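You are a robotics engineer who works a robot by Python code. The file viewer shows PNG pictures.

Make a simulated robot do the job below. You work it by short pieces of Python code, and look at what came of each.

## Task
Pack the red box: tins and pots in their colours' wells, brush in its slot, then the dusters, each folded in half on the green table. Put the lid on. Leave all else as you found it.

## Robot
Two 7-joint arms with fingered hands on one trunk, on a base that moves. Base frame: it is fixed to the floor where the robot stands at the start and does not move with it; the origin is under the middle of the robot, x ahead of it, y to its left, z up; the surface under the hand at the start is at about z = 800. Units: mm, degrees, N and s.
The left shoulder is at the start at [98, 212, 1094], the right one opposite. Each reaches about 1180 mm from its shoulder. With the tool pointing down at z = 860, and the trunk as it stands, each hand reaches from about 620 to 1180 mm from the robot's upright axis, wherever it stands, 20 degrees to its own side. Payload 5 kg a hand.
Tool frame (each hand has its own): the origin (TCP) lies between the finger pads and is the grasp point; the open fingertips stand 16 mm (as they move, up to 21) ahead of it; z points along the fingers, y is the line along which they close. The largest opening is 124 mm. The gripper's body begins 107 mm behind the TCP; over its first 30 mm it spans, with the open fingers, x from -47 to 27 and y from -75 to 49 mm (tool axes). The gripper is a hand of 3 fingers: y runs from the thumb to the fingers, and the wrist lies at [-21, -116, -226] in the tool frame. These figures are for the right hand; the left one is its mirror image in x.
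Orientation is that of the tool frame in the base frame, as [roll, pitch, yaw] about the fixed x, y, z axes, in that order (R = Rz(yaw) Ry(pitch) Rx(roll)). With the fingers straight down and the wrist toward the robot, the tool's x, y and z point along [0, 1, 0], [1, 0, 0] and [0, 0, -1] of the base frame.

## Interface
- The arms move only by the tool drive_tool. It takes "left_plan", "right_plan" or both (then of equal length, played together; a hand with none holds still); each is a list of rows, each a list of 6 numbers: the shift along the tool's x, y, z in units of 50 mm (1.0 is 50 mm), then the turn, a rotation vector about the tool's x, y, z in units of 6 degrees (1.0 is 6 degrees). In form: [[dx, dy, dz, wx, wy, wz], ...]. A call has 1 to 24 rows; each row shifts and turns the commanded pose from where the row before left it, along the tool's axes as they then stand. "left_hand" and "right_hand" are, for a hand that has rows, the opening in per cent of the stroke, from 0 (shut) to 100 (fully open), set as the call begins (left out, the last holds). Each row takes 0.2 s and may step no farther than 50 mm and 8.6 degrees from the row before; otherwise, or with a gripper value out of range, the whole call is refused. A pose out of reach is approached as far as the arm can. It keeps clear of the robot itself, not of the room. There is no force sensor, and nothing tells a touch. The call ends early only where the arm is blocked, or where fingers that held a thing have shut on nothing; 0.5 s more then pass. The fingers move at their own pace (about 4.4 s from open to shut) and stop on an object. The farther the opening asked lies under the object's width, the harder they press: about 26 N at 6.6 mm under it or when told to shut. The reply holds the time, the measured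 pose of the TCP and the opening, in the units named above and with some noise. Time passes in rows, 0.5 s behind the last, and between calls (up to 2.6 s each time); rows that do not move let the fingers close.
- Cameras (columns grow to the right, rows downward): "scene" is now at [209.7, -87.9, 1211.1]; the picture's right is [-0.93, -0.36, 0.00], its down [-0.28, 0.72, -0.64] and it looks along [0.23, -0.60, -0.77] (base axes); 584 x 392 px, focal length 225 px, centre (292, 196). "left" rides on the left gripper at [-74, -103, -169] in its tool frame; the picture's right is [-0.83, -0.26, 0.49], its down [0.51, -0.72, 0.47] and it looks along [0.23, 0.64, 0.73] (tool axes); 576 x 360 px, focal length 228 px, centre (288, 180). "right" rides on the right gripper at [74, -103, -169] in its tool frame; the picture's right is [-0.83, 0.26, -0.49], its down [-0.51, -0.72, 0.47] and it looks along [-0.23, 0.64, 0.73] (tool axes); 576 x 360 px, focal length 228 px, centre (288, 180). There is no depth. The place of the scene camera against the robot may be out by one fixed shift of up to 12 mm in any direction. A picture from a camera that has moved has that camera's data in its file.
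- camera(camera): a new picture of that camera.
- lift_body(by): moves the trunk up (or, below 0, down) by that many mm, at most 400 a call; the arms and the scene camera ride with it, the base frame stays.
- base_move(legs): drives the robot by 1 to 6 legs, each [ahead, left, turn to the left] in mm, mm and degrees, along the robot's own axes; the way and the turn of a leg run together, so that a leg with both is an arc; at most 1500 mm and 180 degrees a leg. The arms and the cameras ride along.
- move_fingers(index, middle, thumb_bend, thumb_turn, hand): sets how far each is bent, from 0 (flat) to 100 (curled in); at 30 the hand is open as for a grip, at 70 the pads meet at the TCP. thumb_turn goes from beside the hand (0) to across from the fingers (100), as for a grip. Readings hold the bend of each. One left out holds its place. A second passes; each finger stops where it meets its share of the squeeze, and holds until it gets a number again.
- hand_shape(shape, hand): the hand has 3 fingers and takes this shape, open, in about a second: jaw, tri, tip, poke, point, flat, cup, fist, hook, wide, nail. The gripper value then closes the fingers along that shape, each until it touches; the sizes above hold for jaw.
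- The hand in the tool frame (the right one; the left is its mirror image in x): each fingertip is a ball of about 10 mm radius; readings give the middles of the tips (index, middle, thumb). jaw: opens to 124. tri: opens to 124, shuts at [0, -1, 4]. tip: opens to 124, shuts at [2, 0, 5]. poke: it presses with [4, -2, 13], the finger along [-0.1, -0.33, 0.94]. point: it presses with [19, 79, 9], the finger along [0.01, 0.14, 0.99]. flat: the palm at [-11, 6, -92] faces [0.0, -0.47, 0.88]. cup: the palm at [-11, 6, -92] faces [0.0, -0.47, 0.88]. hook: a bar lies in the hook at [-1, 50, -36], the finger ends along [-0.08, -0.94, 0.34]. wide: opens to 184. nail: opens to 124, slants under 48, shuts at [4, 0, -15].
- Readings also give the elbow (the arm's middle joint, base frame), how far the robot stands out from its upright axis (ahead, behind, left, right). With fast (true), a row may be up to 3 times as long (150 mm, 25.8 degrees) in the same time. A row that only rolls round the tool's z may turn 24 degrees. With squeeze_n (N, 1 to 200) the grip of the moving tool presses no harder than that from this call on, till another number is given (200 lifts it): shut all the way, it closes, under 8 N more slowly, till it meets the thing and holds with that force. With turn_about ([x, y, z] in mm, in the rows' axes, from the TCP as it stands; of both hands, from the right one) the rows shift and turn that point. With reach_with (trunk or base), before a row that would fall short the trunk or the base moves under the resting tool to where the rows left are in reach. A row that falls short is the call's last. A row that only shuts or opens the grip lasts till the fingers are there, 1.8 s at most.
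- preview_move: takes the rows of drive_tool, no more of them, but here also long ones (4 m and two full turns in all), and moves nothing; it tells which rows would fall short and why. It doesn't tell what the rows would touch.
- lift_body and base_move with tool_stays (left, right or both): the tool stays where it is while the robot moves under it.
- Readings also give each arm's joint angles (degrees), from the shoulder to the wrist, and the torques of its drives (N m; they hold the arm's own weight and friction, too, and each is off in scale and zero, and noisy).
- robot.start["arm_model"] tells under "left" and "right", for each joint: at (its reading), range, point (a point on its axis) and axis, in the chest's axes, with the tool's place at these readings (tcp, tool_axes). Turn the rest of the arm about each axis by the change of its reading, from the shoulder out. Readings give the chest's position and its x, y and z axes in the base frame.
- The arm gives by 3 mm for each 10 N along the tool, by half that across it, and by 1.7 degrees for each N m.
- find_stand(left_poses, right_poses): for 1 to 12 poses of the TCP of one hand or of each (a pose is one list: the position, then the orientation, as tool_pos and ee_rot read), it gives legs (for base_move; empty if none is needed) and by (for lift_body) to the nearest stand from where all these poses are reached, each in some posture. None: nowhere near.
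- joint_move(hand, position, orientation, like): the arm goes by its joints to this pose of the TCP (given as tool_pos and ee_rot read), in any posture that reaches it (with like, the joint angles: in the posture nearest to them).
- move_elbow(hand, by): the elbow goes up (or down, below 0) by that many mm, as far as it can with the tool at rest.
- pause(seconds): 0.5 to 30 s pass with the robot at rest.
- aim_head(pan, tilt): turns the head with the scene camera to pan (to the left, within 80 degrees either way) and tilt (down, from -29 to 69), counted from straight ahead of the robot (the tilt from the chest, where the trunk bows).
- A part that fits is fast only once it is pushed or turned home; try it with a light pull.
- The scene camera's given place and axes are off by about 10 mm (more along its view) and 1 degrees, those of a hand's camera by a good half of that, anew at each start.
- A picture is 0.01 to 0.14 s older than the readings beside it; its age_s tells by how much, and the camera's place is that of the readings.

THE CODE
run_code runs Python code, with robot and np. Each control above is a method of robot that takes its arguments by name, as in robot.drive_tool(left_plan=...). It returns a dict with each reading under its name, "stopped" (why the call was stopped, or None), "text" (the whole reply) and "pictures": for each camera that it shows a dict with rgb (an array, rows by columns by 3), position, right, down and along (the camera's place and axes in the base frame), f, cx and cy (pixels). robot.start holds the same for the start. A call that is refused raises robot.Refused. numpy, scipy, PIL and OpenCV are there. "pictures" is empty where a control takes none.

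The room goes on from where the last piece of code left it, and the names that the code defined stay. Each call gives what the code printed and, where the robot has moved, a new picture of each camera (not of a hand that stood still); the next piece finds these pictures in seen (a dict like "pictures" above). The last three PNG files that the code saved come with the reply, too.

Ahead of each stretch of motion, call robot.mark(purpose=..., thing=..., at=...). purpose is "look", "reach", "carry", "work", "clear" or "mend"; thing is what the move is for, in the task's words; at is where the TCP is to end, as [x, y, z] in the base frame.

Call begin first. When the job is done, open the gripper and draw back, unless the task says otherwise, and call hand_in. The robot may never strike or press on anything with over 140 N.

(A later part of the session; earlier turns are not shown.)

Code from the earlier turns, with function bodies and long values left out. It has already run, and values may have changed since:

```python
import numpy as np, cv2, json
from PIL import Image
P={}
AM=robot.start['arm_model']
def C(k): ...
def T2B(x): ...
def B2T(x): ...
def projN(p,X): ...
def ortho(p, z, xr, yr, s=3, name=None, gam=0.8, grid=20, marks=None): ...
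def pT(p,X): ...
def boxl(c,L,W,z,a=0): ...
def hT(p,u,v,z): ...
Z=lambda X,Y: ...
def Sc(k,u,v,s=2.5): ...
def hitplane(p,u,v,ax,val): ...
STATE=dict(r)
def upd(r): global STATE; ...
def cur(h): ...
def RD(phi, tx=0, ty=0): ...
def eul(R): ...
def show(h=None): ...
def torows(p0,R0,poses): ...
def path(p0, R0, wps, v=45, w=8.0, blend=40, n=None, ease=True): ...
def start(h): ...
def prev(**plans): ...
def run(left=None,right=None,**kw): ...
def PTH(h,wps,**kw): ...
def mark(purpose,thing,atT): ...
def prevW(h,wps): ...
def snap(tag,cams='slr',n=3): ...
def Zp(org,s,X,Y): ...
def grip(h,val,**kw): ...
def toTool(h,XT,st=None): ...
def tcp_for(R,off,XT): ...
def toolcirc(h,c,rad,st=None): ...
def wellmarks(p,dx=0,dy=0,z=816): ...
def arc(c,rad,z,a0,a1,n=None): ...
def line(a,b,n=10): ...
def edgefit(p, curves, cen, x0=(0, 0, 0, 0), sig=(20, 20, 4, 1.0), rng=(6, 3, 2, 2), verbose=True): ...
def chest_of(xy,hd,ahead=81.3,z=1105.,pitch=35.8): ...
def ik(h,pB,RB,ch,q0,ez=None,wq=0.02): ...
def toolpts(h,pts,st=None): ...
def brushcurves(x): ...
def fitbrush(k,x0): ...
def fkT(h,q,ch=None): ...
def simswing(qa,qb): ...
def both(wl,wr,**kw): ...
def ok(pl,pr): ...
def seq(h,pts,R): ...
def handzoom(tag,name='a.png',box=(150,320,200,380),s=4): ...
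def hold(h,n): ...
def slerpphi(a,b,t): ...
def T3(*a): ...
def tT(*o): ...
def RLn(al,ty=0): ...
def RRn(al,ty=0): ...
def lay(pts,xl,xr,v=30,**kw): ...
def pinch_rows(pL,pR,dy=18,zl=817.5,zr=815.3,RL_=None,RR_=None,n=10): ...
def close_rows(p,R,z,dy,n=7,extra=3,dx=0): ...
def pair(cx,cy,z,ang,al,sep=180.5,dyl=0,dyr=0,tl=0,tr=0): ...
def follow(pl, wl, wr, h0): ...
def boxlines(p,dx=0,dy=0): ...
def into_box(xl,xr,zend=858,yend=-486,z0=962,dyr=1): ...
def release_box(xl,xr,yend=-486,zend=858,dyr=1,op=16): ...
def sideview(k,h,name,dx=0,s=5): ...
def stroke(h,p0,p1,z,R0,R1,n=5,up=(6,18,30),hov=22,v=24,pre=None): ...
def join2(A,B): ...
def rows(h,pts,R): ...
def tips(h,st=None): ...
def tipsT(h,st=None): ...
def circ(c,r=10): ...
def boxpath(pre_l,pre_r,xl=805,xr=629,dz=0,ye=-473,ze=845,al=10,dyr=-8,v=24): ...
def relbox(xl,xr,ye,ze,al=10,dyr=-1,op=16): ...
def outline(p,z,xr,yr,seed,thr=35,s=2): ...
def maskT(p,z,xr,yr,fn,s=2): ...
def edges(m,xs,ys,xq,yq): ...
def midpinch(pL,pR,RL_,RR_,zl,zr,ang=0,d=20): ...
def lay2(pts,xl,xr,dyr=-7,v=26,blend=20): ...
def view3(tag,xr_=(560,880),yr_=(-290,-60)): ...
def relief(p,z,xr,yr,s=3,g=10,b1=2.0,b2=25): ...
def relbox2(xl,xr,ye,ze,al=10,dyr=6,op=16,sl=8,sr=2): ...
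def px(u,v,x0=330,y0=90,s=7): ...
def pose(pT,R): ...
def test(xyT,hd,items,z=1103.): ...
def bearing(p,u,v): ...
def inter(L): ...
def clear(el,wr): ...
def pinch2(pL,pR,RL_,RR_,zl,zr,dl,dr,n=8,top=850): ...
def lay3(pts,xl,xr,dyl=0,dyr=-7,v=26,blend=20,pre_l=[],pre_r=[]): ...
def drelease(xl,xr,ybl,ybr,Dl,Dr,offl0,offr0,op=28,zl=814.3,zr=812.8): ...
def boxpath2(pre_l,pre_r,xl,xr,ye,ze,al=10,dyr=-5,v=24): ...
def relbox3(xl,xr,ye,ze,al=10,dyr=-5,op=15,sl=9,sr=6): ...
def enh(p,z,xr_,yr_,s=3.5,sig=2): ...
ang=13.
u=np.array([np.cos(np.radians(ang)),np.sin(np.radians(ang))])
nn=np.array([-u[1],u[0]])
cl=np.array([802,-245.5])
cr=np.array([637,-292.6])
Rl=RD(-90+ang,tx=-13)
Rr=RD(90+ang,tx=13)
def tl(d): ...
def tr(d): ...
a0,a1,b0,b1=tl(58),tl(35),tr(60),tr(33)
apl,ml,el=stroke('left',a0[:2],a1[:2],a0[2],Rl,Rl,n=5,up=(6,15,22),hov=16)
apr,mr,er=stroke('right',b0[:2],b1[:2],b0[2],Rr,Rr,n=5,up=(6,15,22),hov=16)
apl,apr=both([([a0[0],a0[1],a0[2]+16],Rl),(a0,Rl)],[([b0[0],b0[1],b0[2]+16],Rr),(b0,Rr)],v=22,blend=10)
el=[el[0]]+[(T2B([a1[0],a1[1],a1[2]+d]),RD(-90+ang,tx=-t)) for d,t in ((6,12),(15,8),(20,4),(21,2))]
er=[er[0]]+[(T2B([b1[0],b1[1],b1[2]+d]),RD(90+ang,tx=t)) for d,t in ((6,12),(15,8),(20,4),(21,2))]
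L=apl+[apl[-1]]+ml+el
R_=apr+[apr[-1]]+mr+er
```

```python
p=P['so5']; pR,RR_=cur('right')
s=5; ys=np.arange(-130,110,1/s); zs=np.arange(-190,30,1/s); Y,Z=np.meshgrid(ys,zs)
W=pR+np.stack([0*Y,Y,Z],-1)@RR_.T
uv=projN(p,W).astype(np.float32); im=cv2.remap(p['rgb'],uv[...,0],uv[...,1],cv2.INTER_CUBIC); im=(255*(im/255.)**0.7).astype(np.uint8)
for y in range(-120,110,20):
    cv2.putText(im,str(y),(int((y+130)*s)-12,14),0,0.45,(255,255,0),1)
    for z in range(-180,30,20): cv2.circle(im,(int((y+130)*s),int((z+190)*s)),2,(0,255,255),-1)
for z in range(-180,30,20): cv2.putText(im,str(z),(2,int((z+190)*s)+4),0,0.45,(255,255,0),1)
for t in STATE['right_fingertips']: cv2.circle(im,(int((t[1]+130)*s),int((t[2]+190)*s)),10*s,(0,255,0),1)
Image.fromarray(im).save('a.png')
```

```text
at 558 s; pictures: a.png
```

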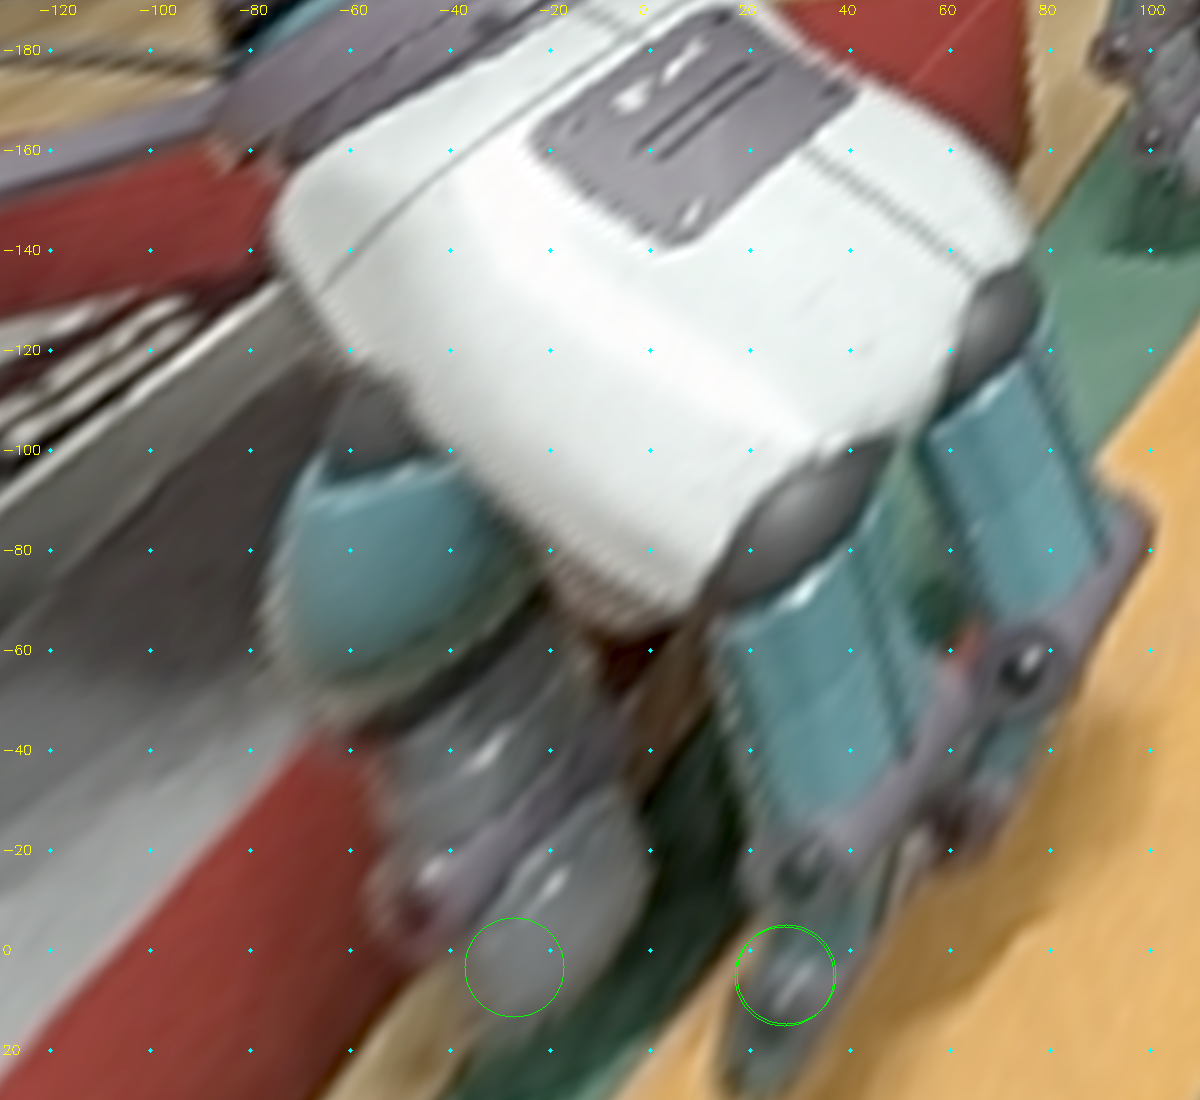

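```python
p=P['ro5']; im=cv2.resize(p['rgb'][150:330,250:470],None,fx=5,fy=5,interpolation=cv2.INTER_CUBIC); im=(255*(im/255.)**0.6).astype(np.uint8)
def pj(q): 
    uv=projN(p,(pR+RR_@np.array(q,float))[None])[0]; return (int((uv[0]-250)*5),int((uv[1]-150)*5))
for x,c in((5,(0,255,0)),):
    for y in (-50,-60,-70,-80):
        cv2.polylines(im,[np.array([pj([x,y,z]) for z in range(-110,1,10)],np.int32)],False,c,1); cv2.putText(im,str(y),pj([x,y,0]),0,0.5,(255,255,0),1)
    for z in (-20,-40,-60,-80,-100):
        cv2.polylines(im,[np.array([pj([x,y,z]) for y in range(-80,-39,10)],np.int32)],False,(255,0,255),1); cv2.putText(im,str(z),pj([x,-80,z]),0,0.5,(255,255,255),1)
Image.fromarray(im).save('a.png')
```

```text
at 558 s; pictures: a.png
```

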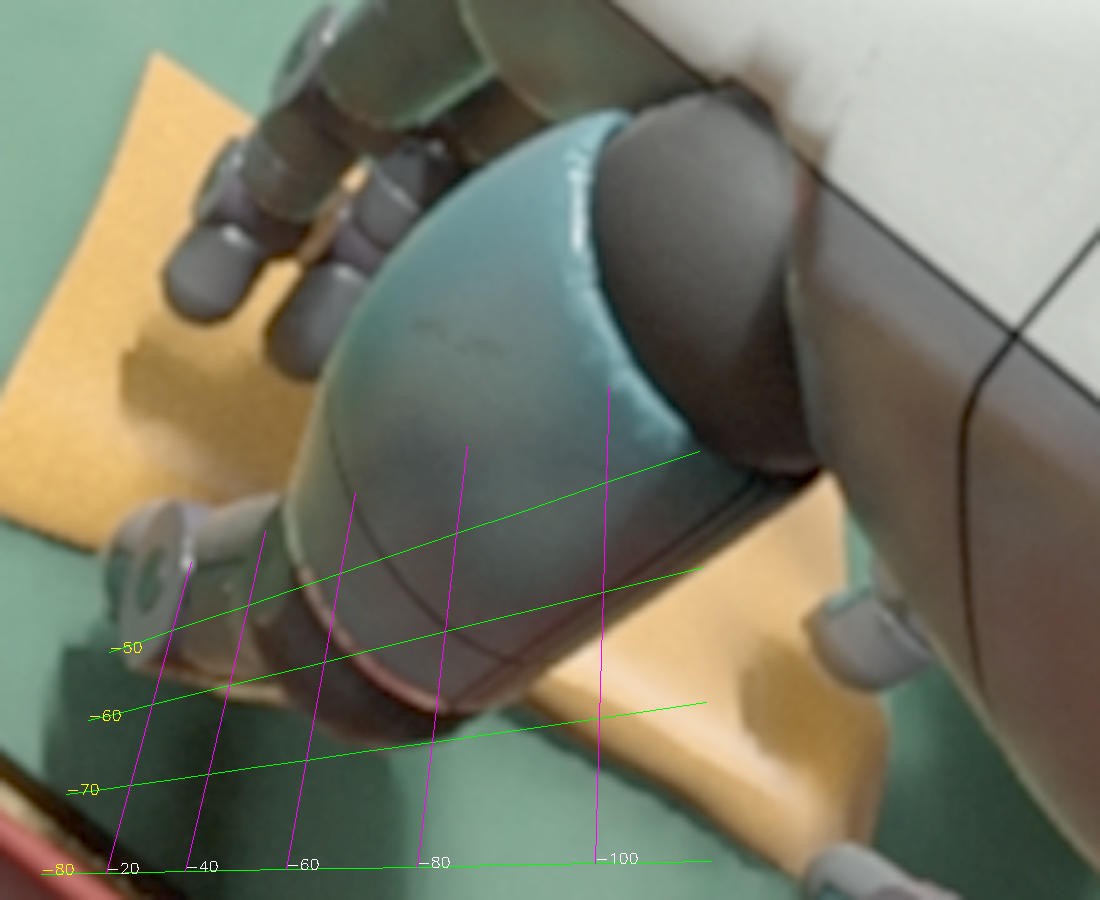

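```python
al_,ar_=13,15
nl=np.array([-np.sin(np.radians(al_)),np.cos(np.radians(al_))]); nr=np.array([-np.sin(np.radians(ar_)),np.cos(np.radians(ar_))])
pL=np.array([809,-249.5])+12*nl; pRr=np.array([645,-302.7])+12*nr
RL_=RD(-90+al_,tx=-0.9); RRr=RD(90+ar_,tx=-1.8); zl,zr=818.5,816.5
L=rows('left',[[*(0.5*pL+0.5*np.array([800.3,-237])),841],[*pL,832],[*pL,824],[*pL,zl]],RL_)
R_=rows('right',[[*(0.5*pRr+0.5*np.array([635.5,-285])),839],[*pRr,830],[*pRr,822],[*pRr,zr]],RRr)
print(pL,pRr,np.linalg.norm(pL-pRr-[0,7]))
if ok(L,R_):
    mark('reach','orange duster',[*pRr,zr])
    run(left=L,right=R_,left_hand=24,right_hand=24); show(); print(STATE['left_fingertips'],STATE['right_fingertips'])
    snap('o6'); handzoom('o6','c.png')
    pinch2(pL,pRr,RL_,RRr,zl,zr,9*nl,9*nr,n=6,top=850); show()
    snap('o7'); handzoom('o7','d.png'); Image.fromarray(cv2.resize(P['so7']['rgb'][130:270,270:450],None,fx=6,fy=6,interpolation=cv2.INTER_CUBIC)).save('a.png')
```

```text
[ 806.3 -237.8] [ 641.9 -291.1] 170.8018817961006
left T [ 806.5 -237.4  820.5] phi -76.8 z [-0.001, -0.013, -1.0] w 31.0 q [116.5, 27.2, -82.8, 94.8, 82.4, -55.8, -0.5] elbowT [ 664.1  303.4 1021.9]
right T [ 642.9 -289.5  819.6] phi 105.2 z [-0.009, 0.028, -1.0] w 30.4 q [113.5, 58.9, -80.3, 108.9, 119.6, -76.0, -69.6] elbowT [ 334.8 -657.2 1035.9]
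t 559.5 stopped None chest [145.0, -41.1, 1101.8]
[[-7.7, 24.4, 5.1], [14.8, 24.1, 4.8], [-0.9, -23.6, 3.2]] [[8.7, 21.9, 3.3], [-16.1, 24.3, 4.1], [-0.4, -23.3, 2.8]]
closed [[-8.9, 5.9, 5.5], [14.3, 4.0, 6.2], [0.0, -14.0, 3.7]] [[8.8, 3.4, 5.0], [-15.7, 1.8, 4.6], [-0.3, -16.0, 5.6]] 0.0 0.0 561.6
lifted [[-5.3, 4.6, 4.7], [17.3, 3.3, 5.0], [1.1, -13.8, 4.2]] [[13.6, -2.6, 3.1], [-15.6, 3.1, 5.2], [-1.9, -11.5, 4.2]]
left T [ 805.1 -228.9  848.8] phi -76.8 z [-0.0, -0.014, -1.0] w 0.0 q [117.9, 28.3, -81.1, 96.2, 83.8, -58.0, -0.3] elbowT [ 663.5  311.4 1032.9]
right T [ 641.  -281.7  850.1] phi 105.2 z [-0.012, 0.029, -1.0] w 0.0 q [116.2, 58.7, -79.8, 109.9, 121.3, -77.0, -67.2] elbowT [ 337.7 -656.5 1047.6]
t 563.6 stopped None chest [145.9, -41.7, 1101.0]
at 564 s; pictures: scene, right, left, c.png, d.png, a.png
```

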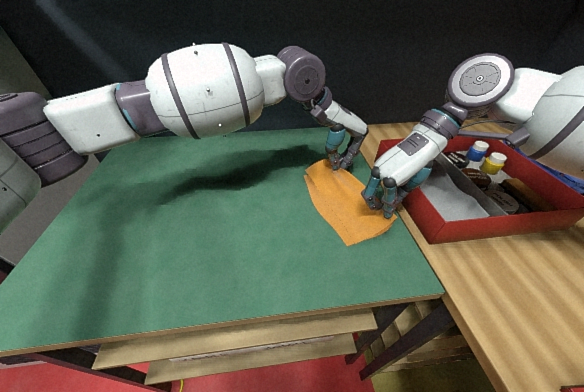

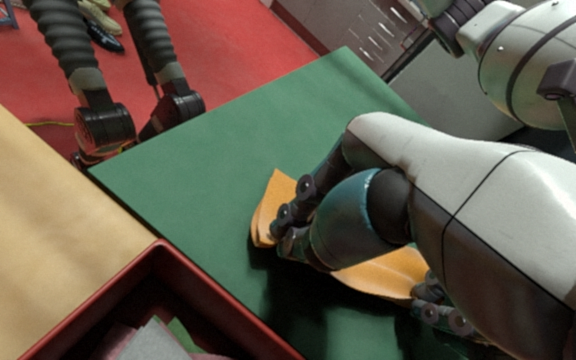

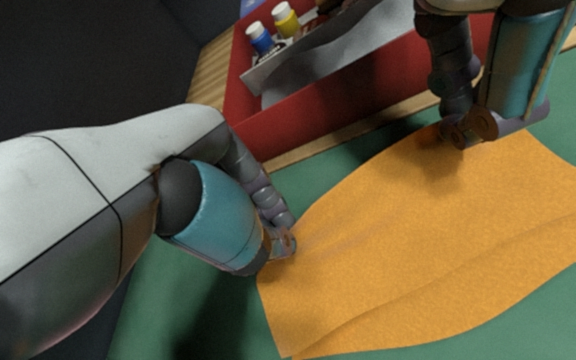

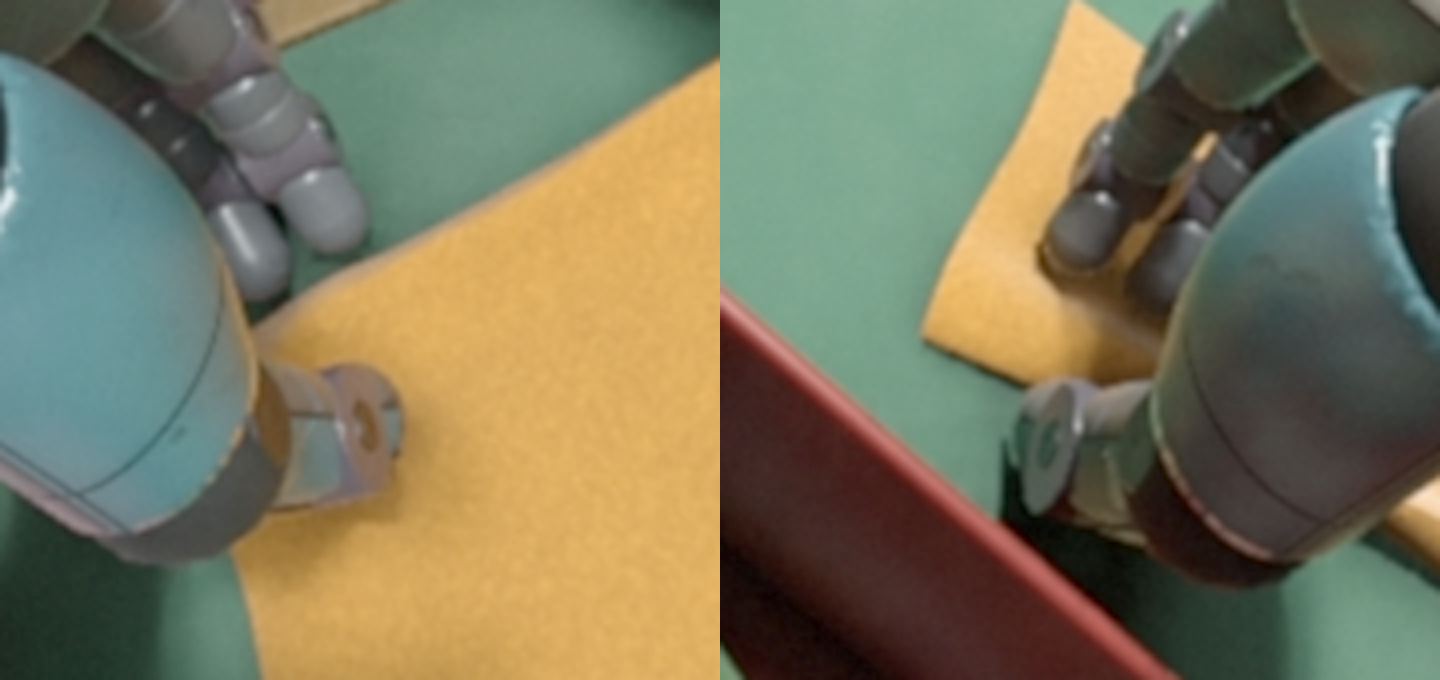

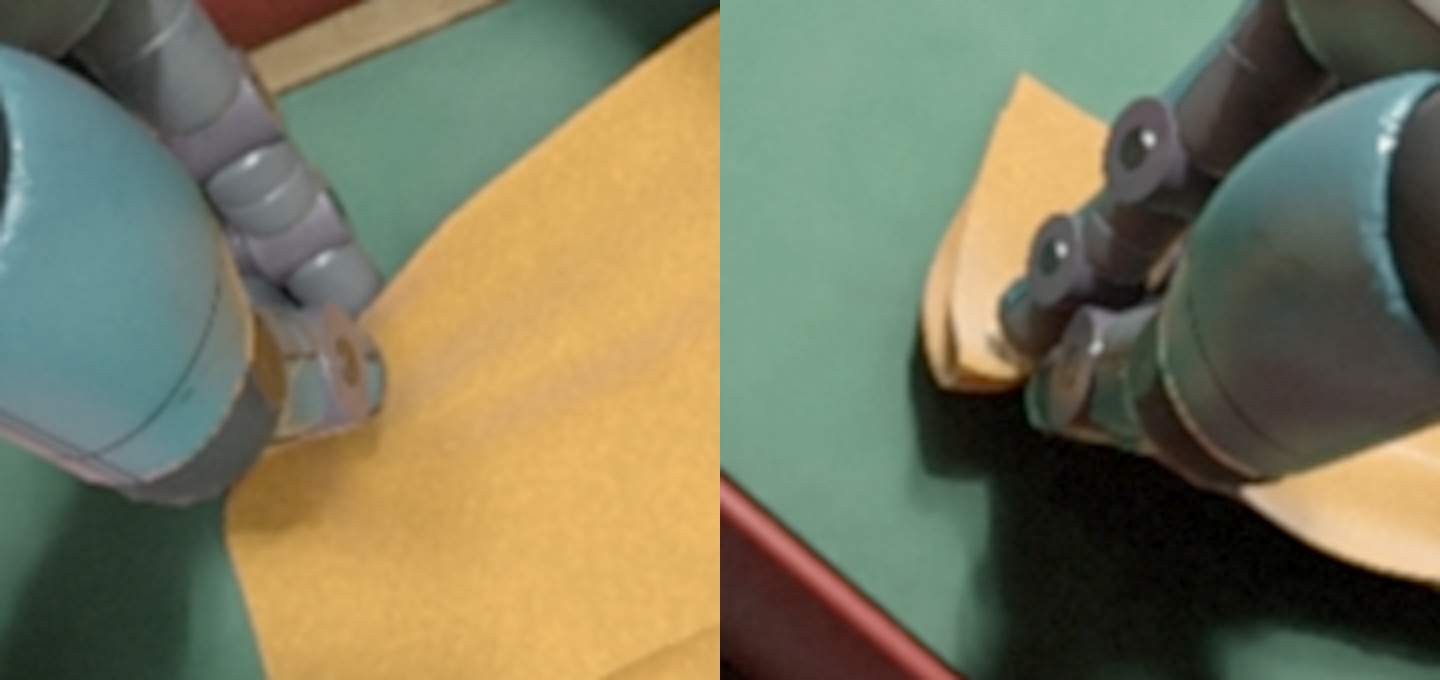

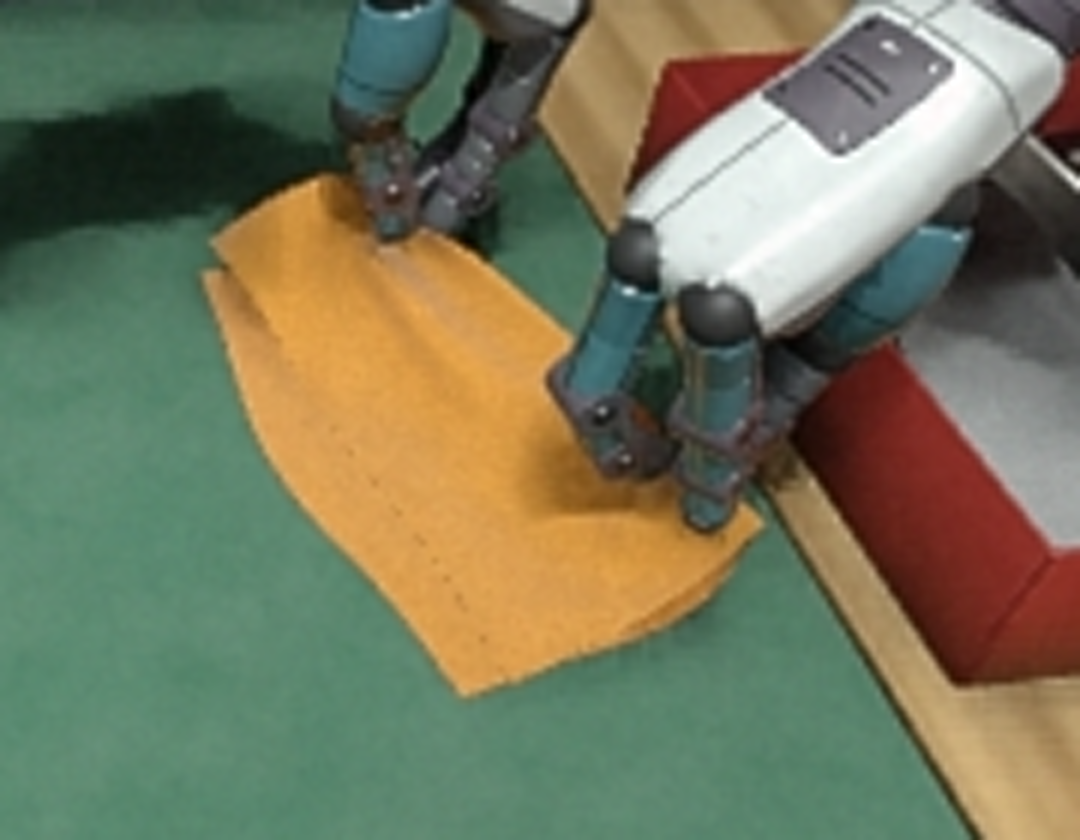

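```python
ye,ze=-479,866
pre_l=[([802,-243,898],RD(-81,tx=0)),([797,-305,932],RD(-87,tx=3))]
pre_r=[([635.5,-281,898],RD(101,tx=-1)),([627.8,-316,932],RD(94,tx=-3))]
pl,pr=boxpath2(pre_l,pre_r,797,627.5,ye=ye,ze=ze)
for a,b in zip(pl,pr):
    A,B=B2T(a[0]),B2T(b[0]); print(A.round(0),B.round(0),np.linalg.norm(A-(B+[0,7,0])).round(1))
if ok(pl,pr):
    mark('carry','orange duster',[797,ye,ze])
    run(left=pl,right=pr,left_hand=0,right_hand=0,squeeze_n=22); show(); print(STATE['left_fingertips'],STATE['right_fingertips'])
    snap('o8'); handzoom('o8','d.png'); Image.fromarray(cv2.resize(P['so8']['rgb'][110:260,350:584],None,fx=6,fy=6,interpolation=cv2.INTER_CUBIC)).save('a.png')
    ortho(P['lo8'],835,(540,900),(-560,-320),s=3,name='c.png')
```

```text
[ 804. -232.  860.] [ 639. -282.  860.] 170.7
[ 803. -237.  878.] [ 637. -282.  878.] 169.9
[ 802. -246.  898.] [ 635. -283.  898.] 169.3
[ 800. -265.  910.] [ 633. -294.  910.] 168.8
[ 799. -285.  921.] [ 630. -305.  921.] 168.8
[ 797. -305.  930.] [ 628. -316.  930.] 169.2
[ 797. -328.  928.] [ 628. -336.  928.] 169.3
[ 797. -350.  923.] [ 628. -356.  923.] 169.5
[ 797. -371.  915.] [ 627. -376.  915.] 169.5
[ 797. -391.  905.] [ 627. -396.  905.] 169.5
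[ 797. -411.  895.] [ 627. -416.  895.] 169.5
[ 797. -432.  887.] [ 627. -437.  887.] 169.5
[ 797. -453.  880.] [ 627. -458.  880.] 169.5
[ 797. -470.  871.] [ 627. -475.  871.] 169.5
[ 797. -479.  866.] [ 627. -484.  866.] 169.5
left T [ 797.8 -478.9  865. ] phi -89.0 z [-0.007, 0.174, -0.985] w 0.0 q [125.7, -9.2, -86.6, 52.6, 96.5, -66.9, -19.2] elbowT [ 643.9    4.1 1089.2]
right T [ 628.6 -484.1  865.7] phi 91.0 z [-0.005, 0.175, -0.985] w 0.0 q [112.7, 74.3, -76.4, 96.9, 133.0, -82.6, -81.2] elbowT [ 214.1 -697.6 1060. ]
t 567.1 stopped None chest [145.7, -41.9, 1101.2]
[[-5.3, 4.6, 4.7], [17.1, 2.0, 5.2], [1.1, -13.6, 4.1]] [[13.6, -2.6, 3.1], [-15.6, 3.1, 5.2], [-1.6, -10.9, 5.0]]
at 568 s; pictures: scene, right, left, d.png, a.png, c.png
```

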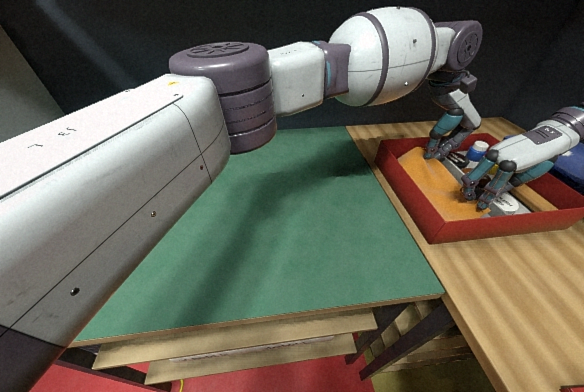

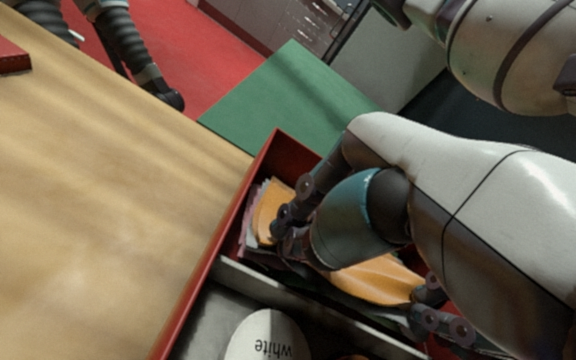

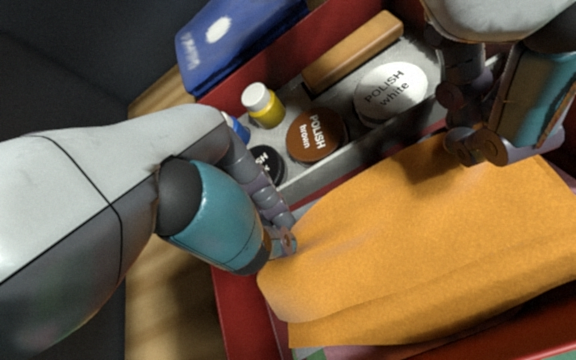

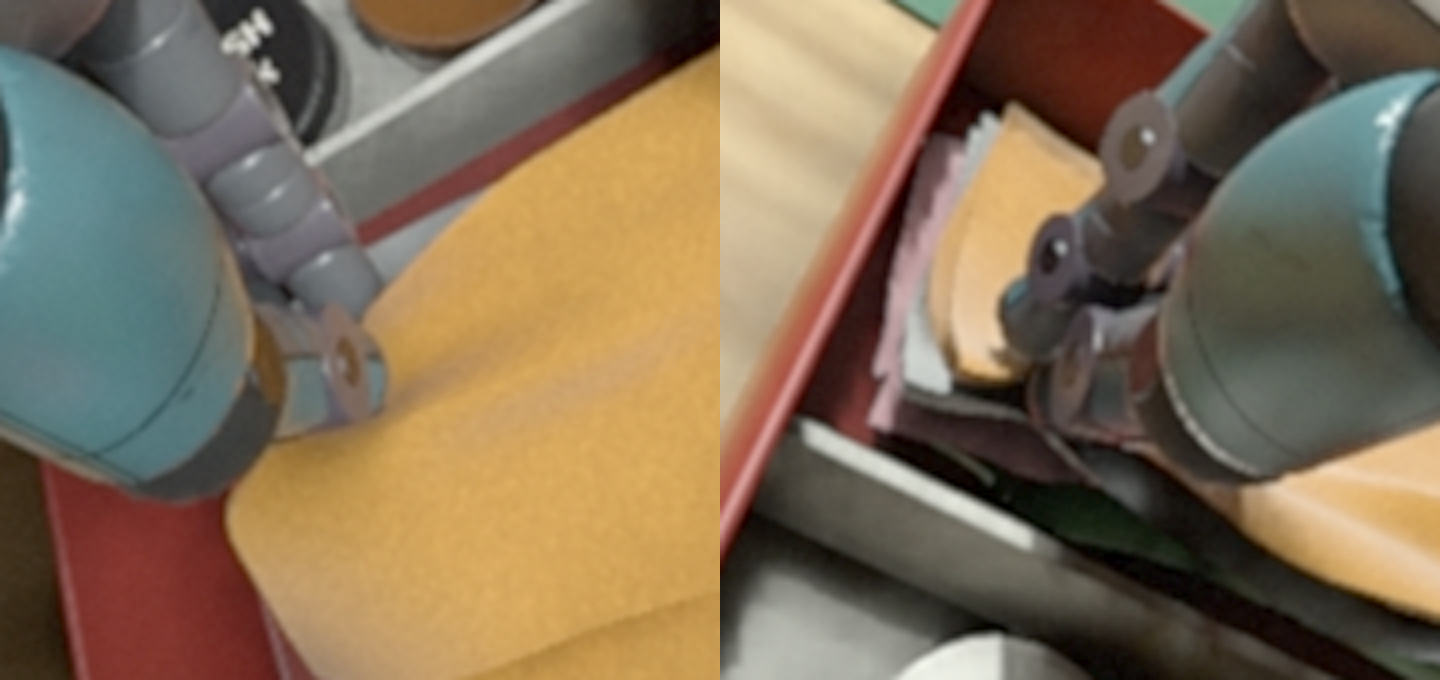

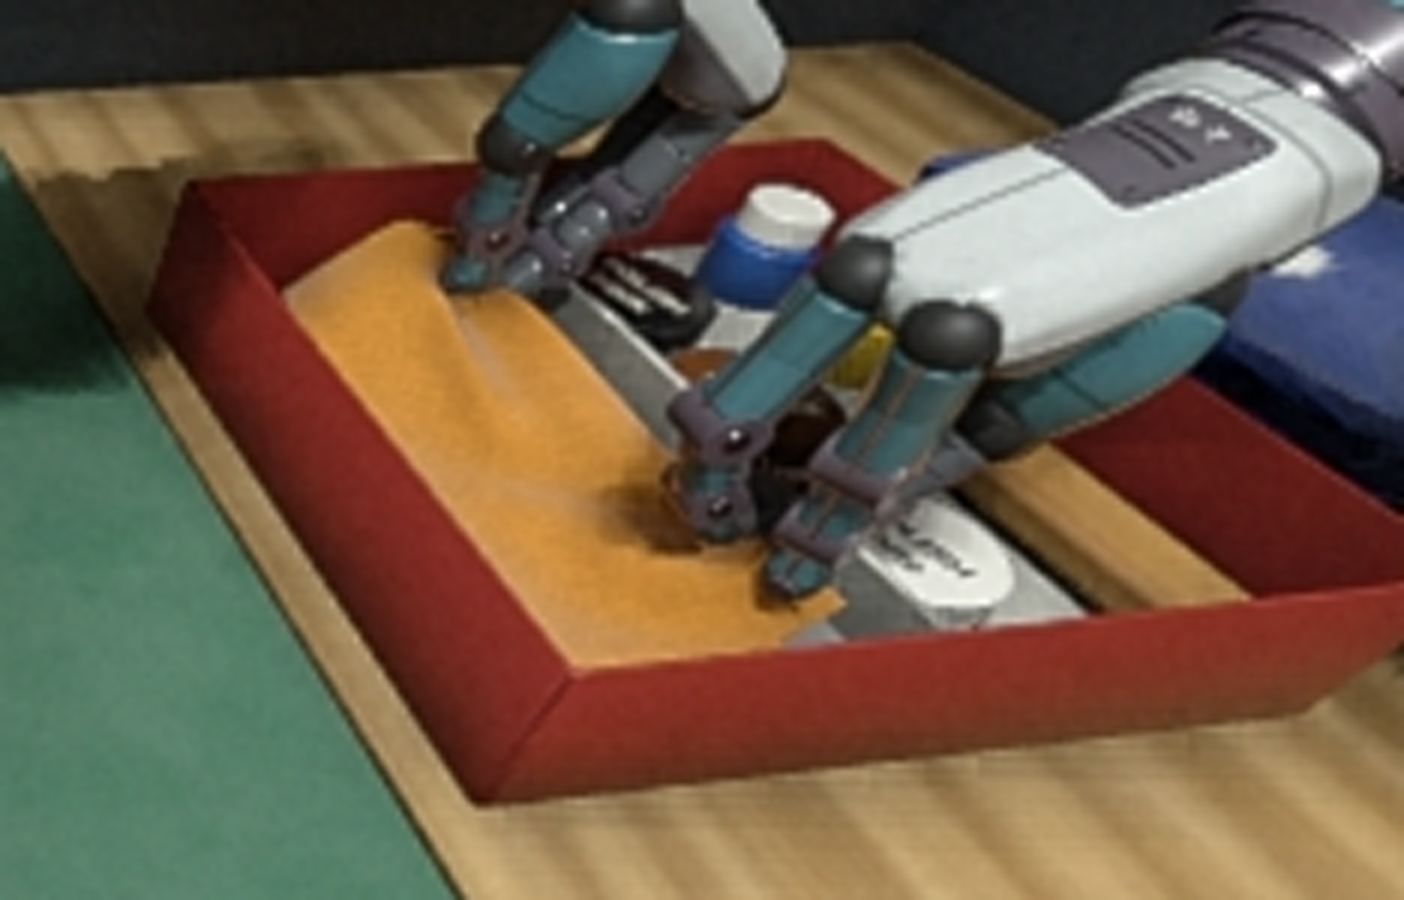

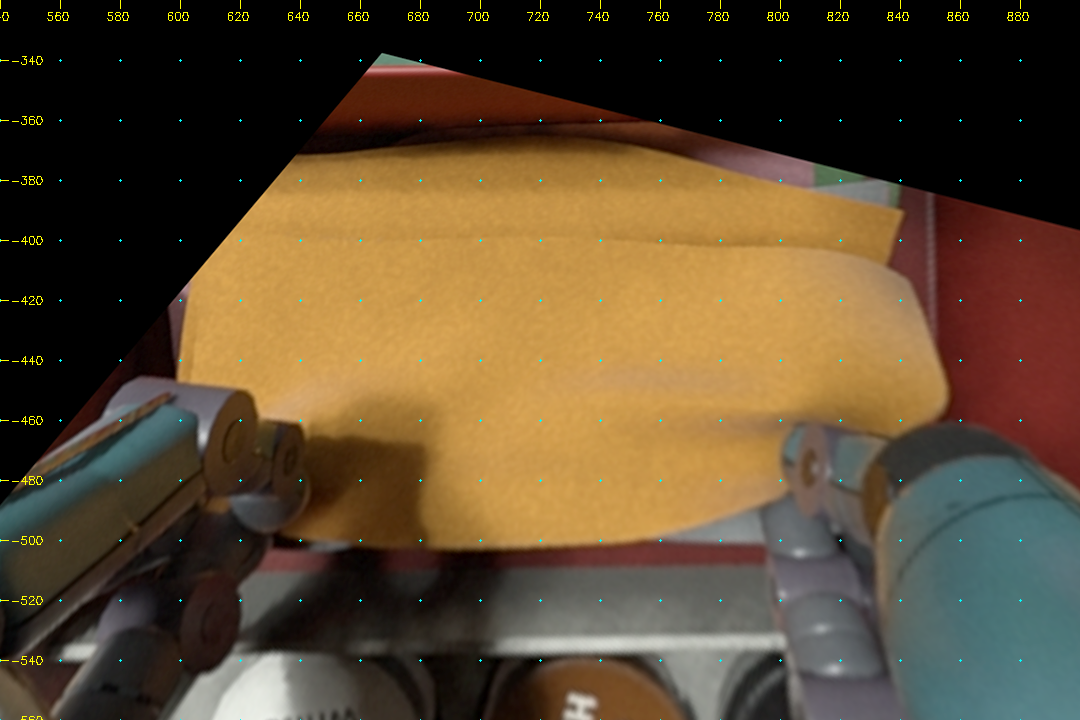

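```python
mark('clear','orange duster',[797,ye+23,ze+71])
relbox3(797,627.5,ye,ze); show(); print(STATE['left_fingertips'],STATE['right_fingertips'])
snap('o9',n=5); Image.fromarray(cv2.resize(P['so9']['rgb'][110:260,350:584],None,fx=6,fy=6,interpolation=cv2.INTER_CUBIC)).save('a.png')
ortho(P['lo9'],835,(540,900),(-560,-320),s=3,name='c.png'); ortho(P['ro9'],835,(540,900),(-560,-320),s=3,name='d.png')
```

```text
left T [ 797.8 -455.4  935.9] phi -89.1 z [-0.003, 0.17, -0.985] w 20.3 q [130.2, -6.1, -84.7, 56.5, 98.8, -70.4, -17.5] elbowT [ 651.9   27.7 1128. ]
right T [ 628.8 -463.3  936.6] phi 91.1 z [-0.005, 0.174, -0.985] w 20.3 q [118.0, 73.6, -74.4, 98.9, 134.3, -85.4, -74.3] elbowT [ 222.2 -697.4 1076.1]
t 570.1 stopped None chest [145.8, -41.6, 1102.0]
[[-9.4, 19.5, 5.0], [16.1, 18.5, 6.1], [0.0, -19.3, 2.8]] [[7.7, 18.6, 4.2], [-15.0, 18.4, 5.2], [0.7, -20.4, 2.7]]
at 570 s; pictures: scene, right, left, a.png, c.png, d.png
```

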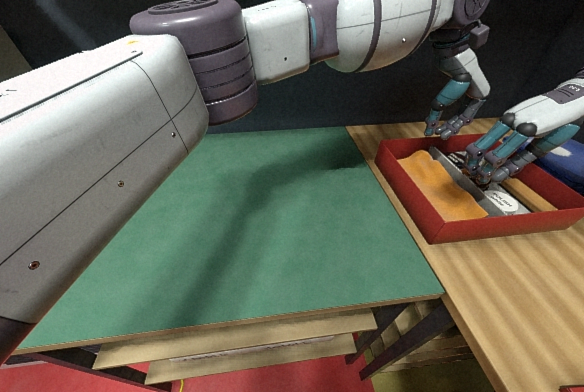

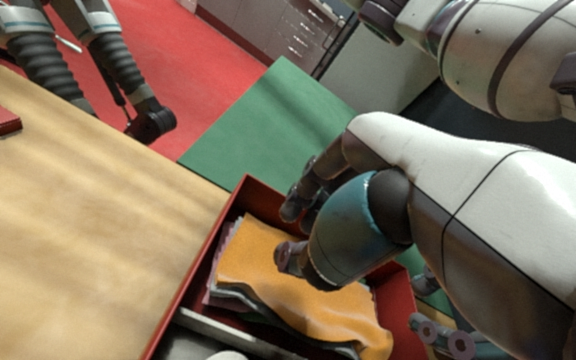

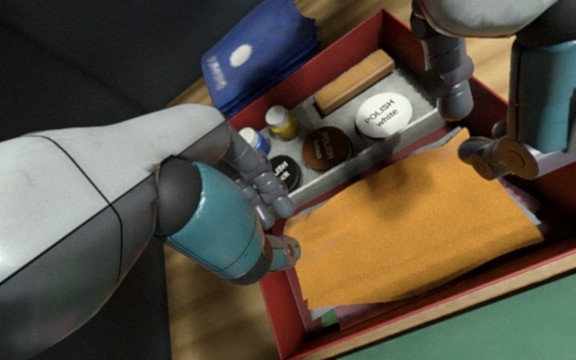

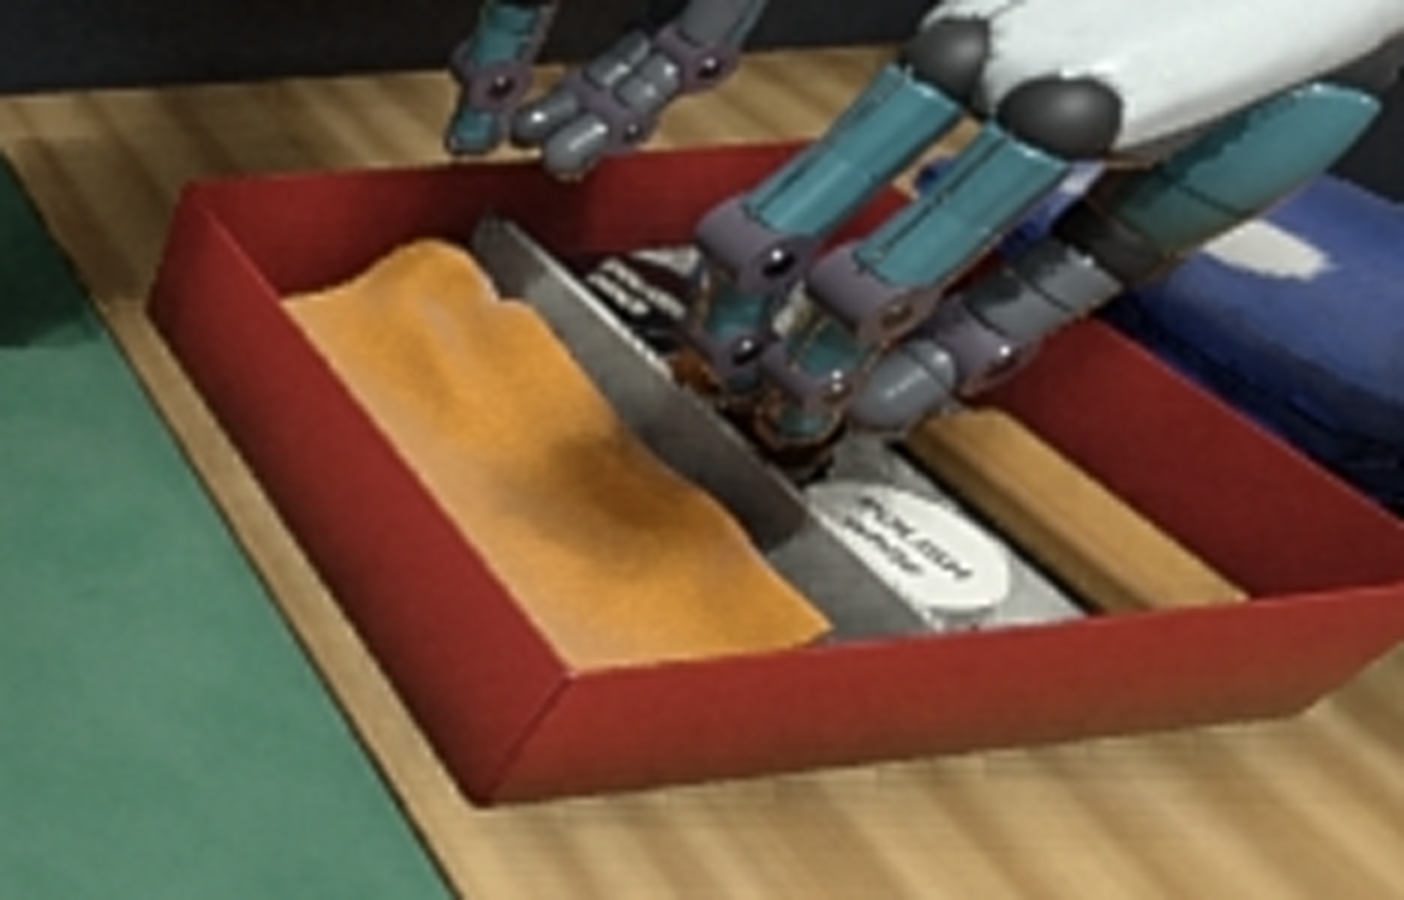

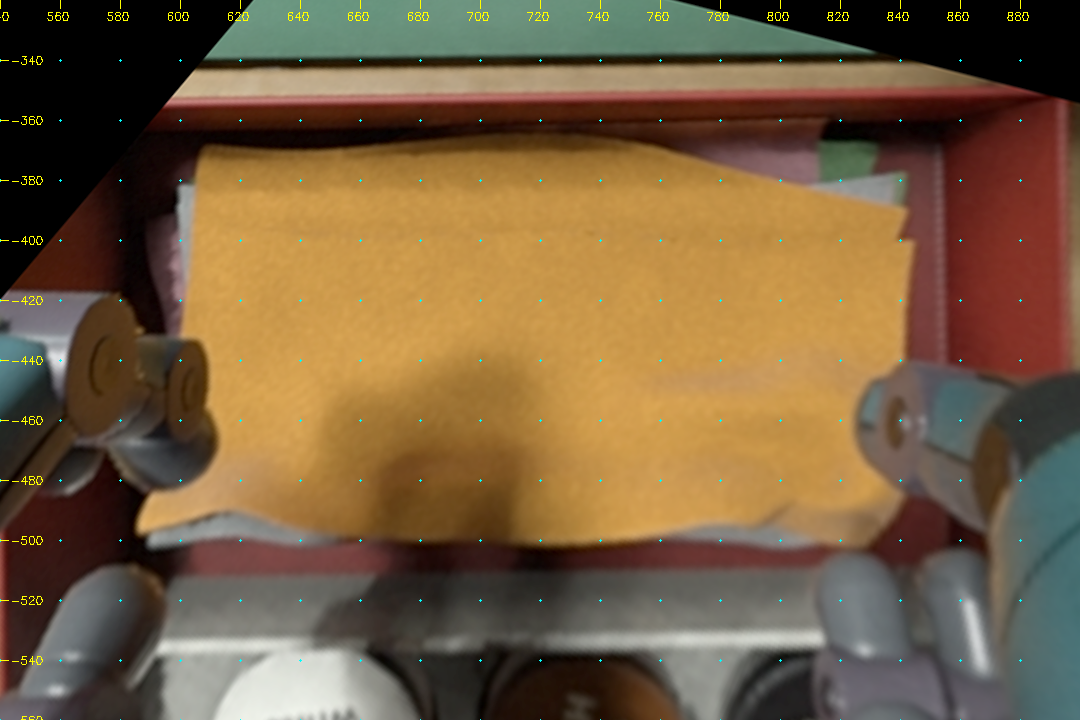

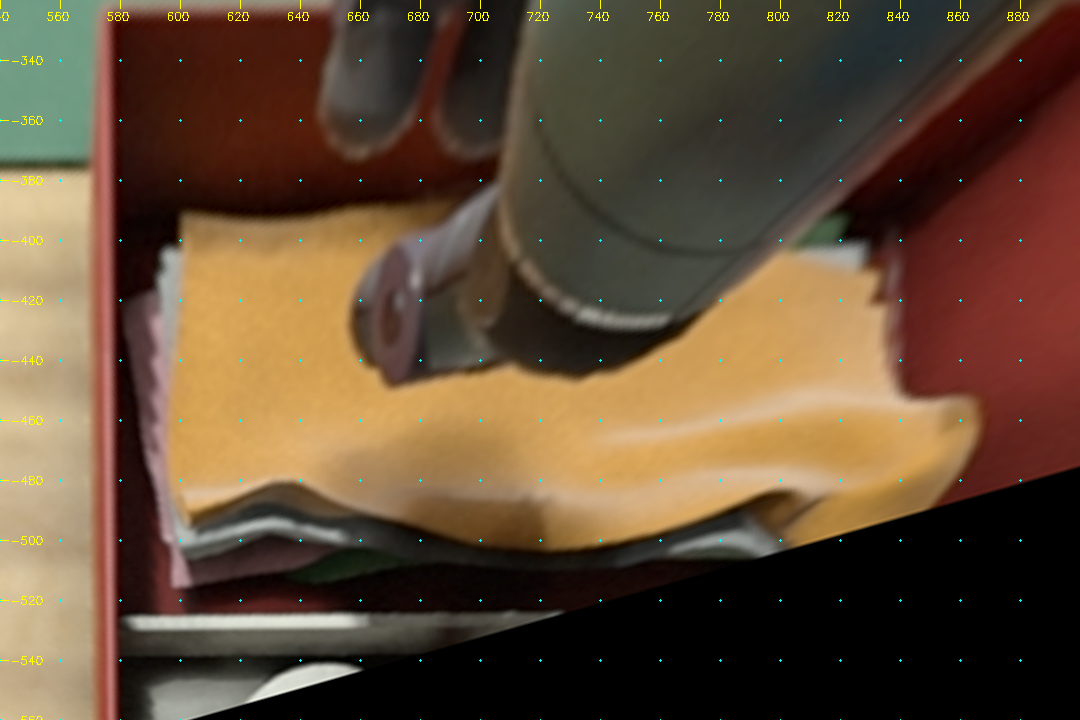

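```python
Image.fromarray((255*(cv2.resize(P['lo9']['rgb'][0:230,220:480],None,fx=5,fy=5,interpolation=cv2.INTER_CUBIC)/255.)**0.7).astype(np.uint8)).save('a.png')
```

```text
at 570 s; pictures: a.png
```

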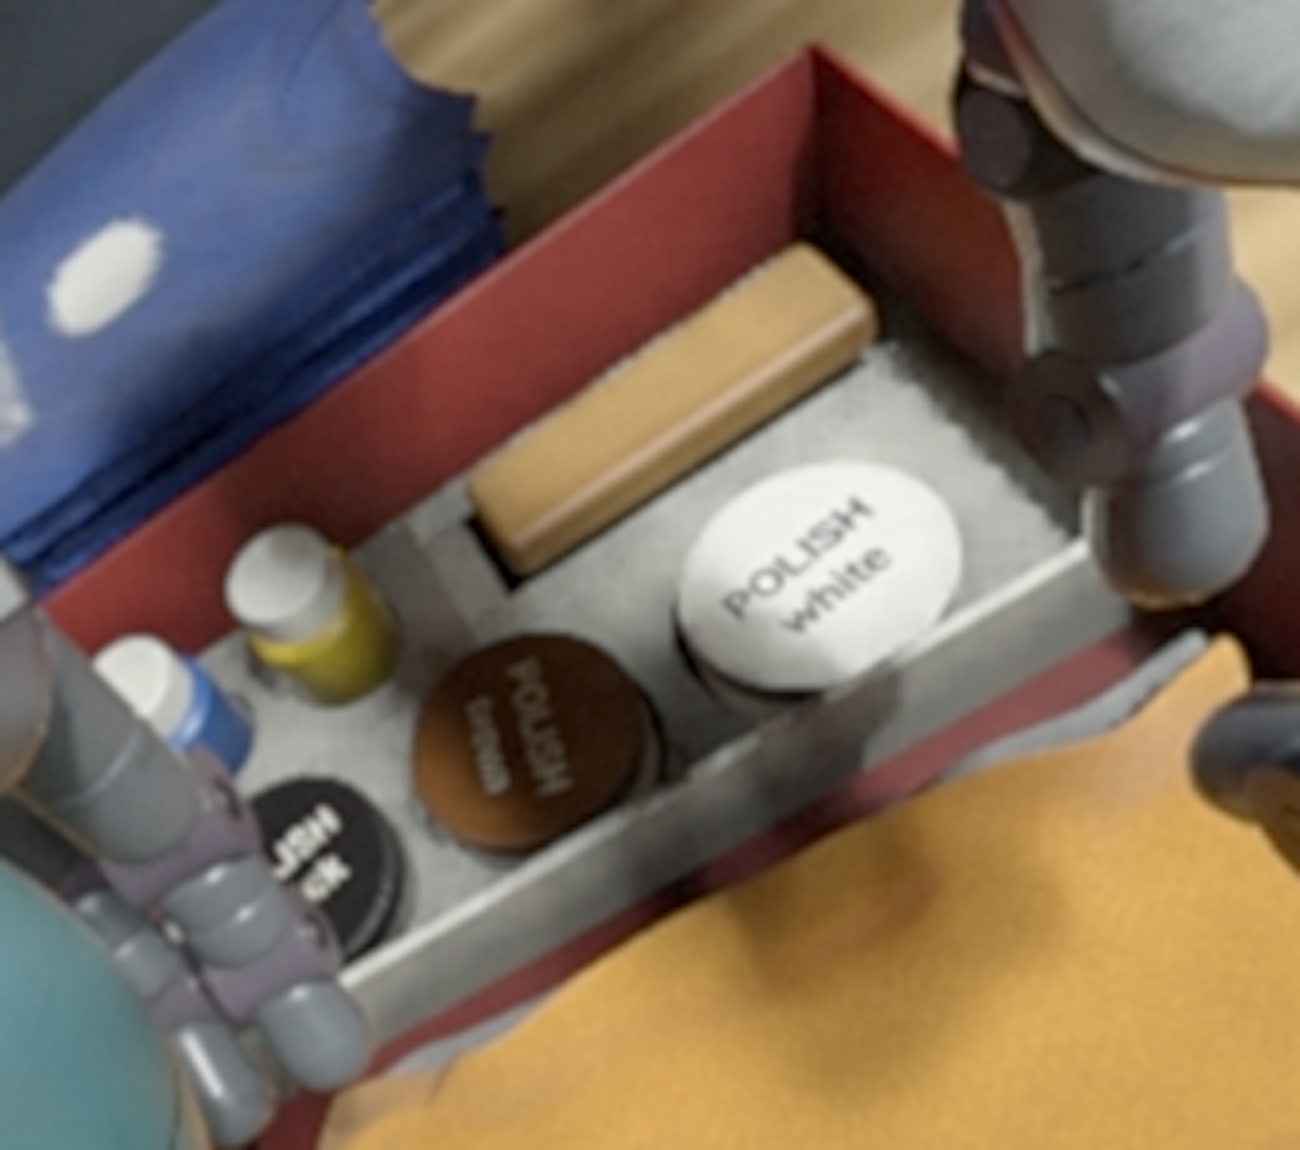

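```python
print('hump',tT((P['so9'],421.5,150),(P['ro9'],391,332)))
ims=[ortho(P[k+'o9'],z,(540,900),(-720,-330),s=2.4) for k,z in (('l',879),('r',879))]
Image.fromarray(np.hstack(ims)).save('a.png')
ortho(P['so9'],875,(540,900),(-720,-330),s=2.4,name='c.png')
print(STATE.keys()); print({k:STATE[k] for k in STATE if 'base' in k or 'stand' in k or 'head' in k})
print(AM['right']['range'])
```

```text
hump (array([ 836.9, -466.1,  858.6]), [0.2, 0.5])
dict_keys(['stopped', 'text', 't', 'left_tool_pos', 'left_ee_rot', 'left_grip_width', 'left_shape', 'left_bend', 'left_fingertips', 'left_joint angles', 'left_joint torques', 'left_elbow', 'right_tool_pos', 'right_ee_rot', 'right_grip_width', 'right_shape', 'right_bend', 'right_fingertips', 'right_joint angles', 'right_joint torques', 'right_elbow', "left joints allow a turn about the tool's z of", "right joints allow a turn about the tool's z of", 'trunk travel left (down, up)', 'robot x, y, heading', 'stands out', 'chest position', 'chest axes', 'head pan, tilt'])
{'robot x, y, heading': [68.1, -15.4, -20.1], 'stands out': [860.0, 300.0, 280.0, 740.0], 'head pan, tilt': [2.9, 45.1]}
[[-66.0, 170.0], [-23.0, 147.0], [-147.0, 147.0], [2.0, 144.0], [-164.0, 164.0], [-115.0, 115.0], [-172.0, 172.0]]
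at 570 s; pictures: a.png, c.png
```

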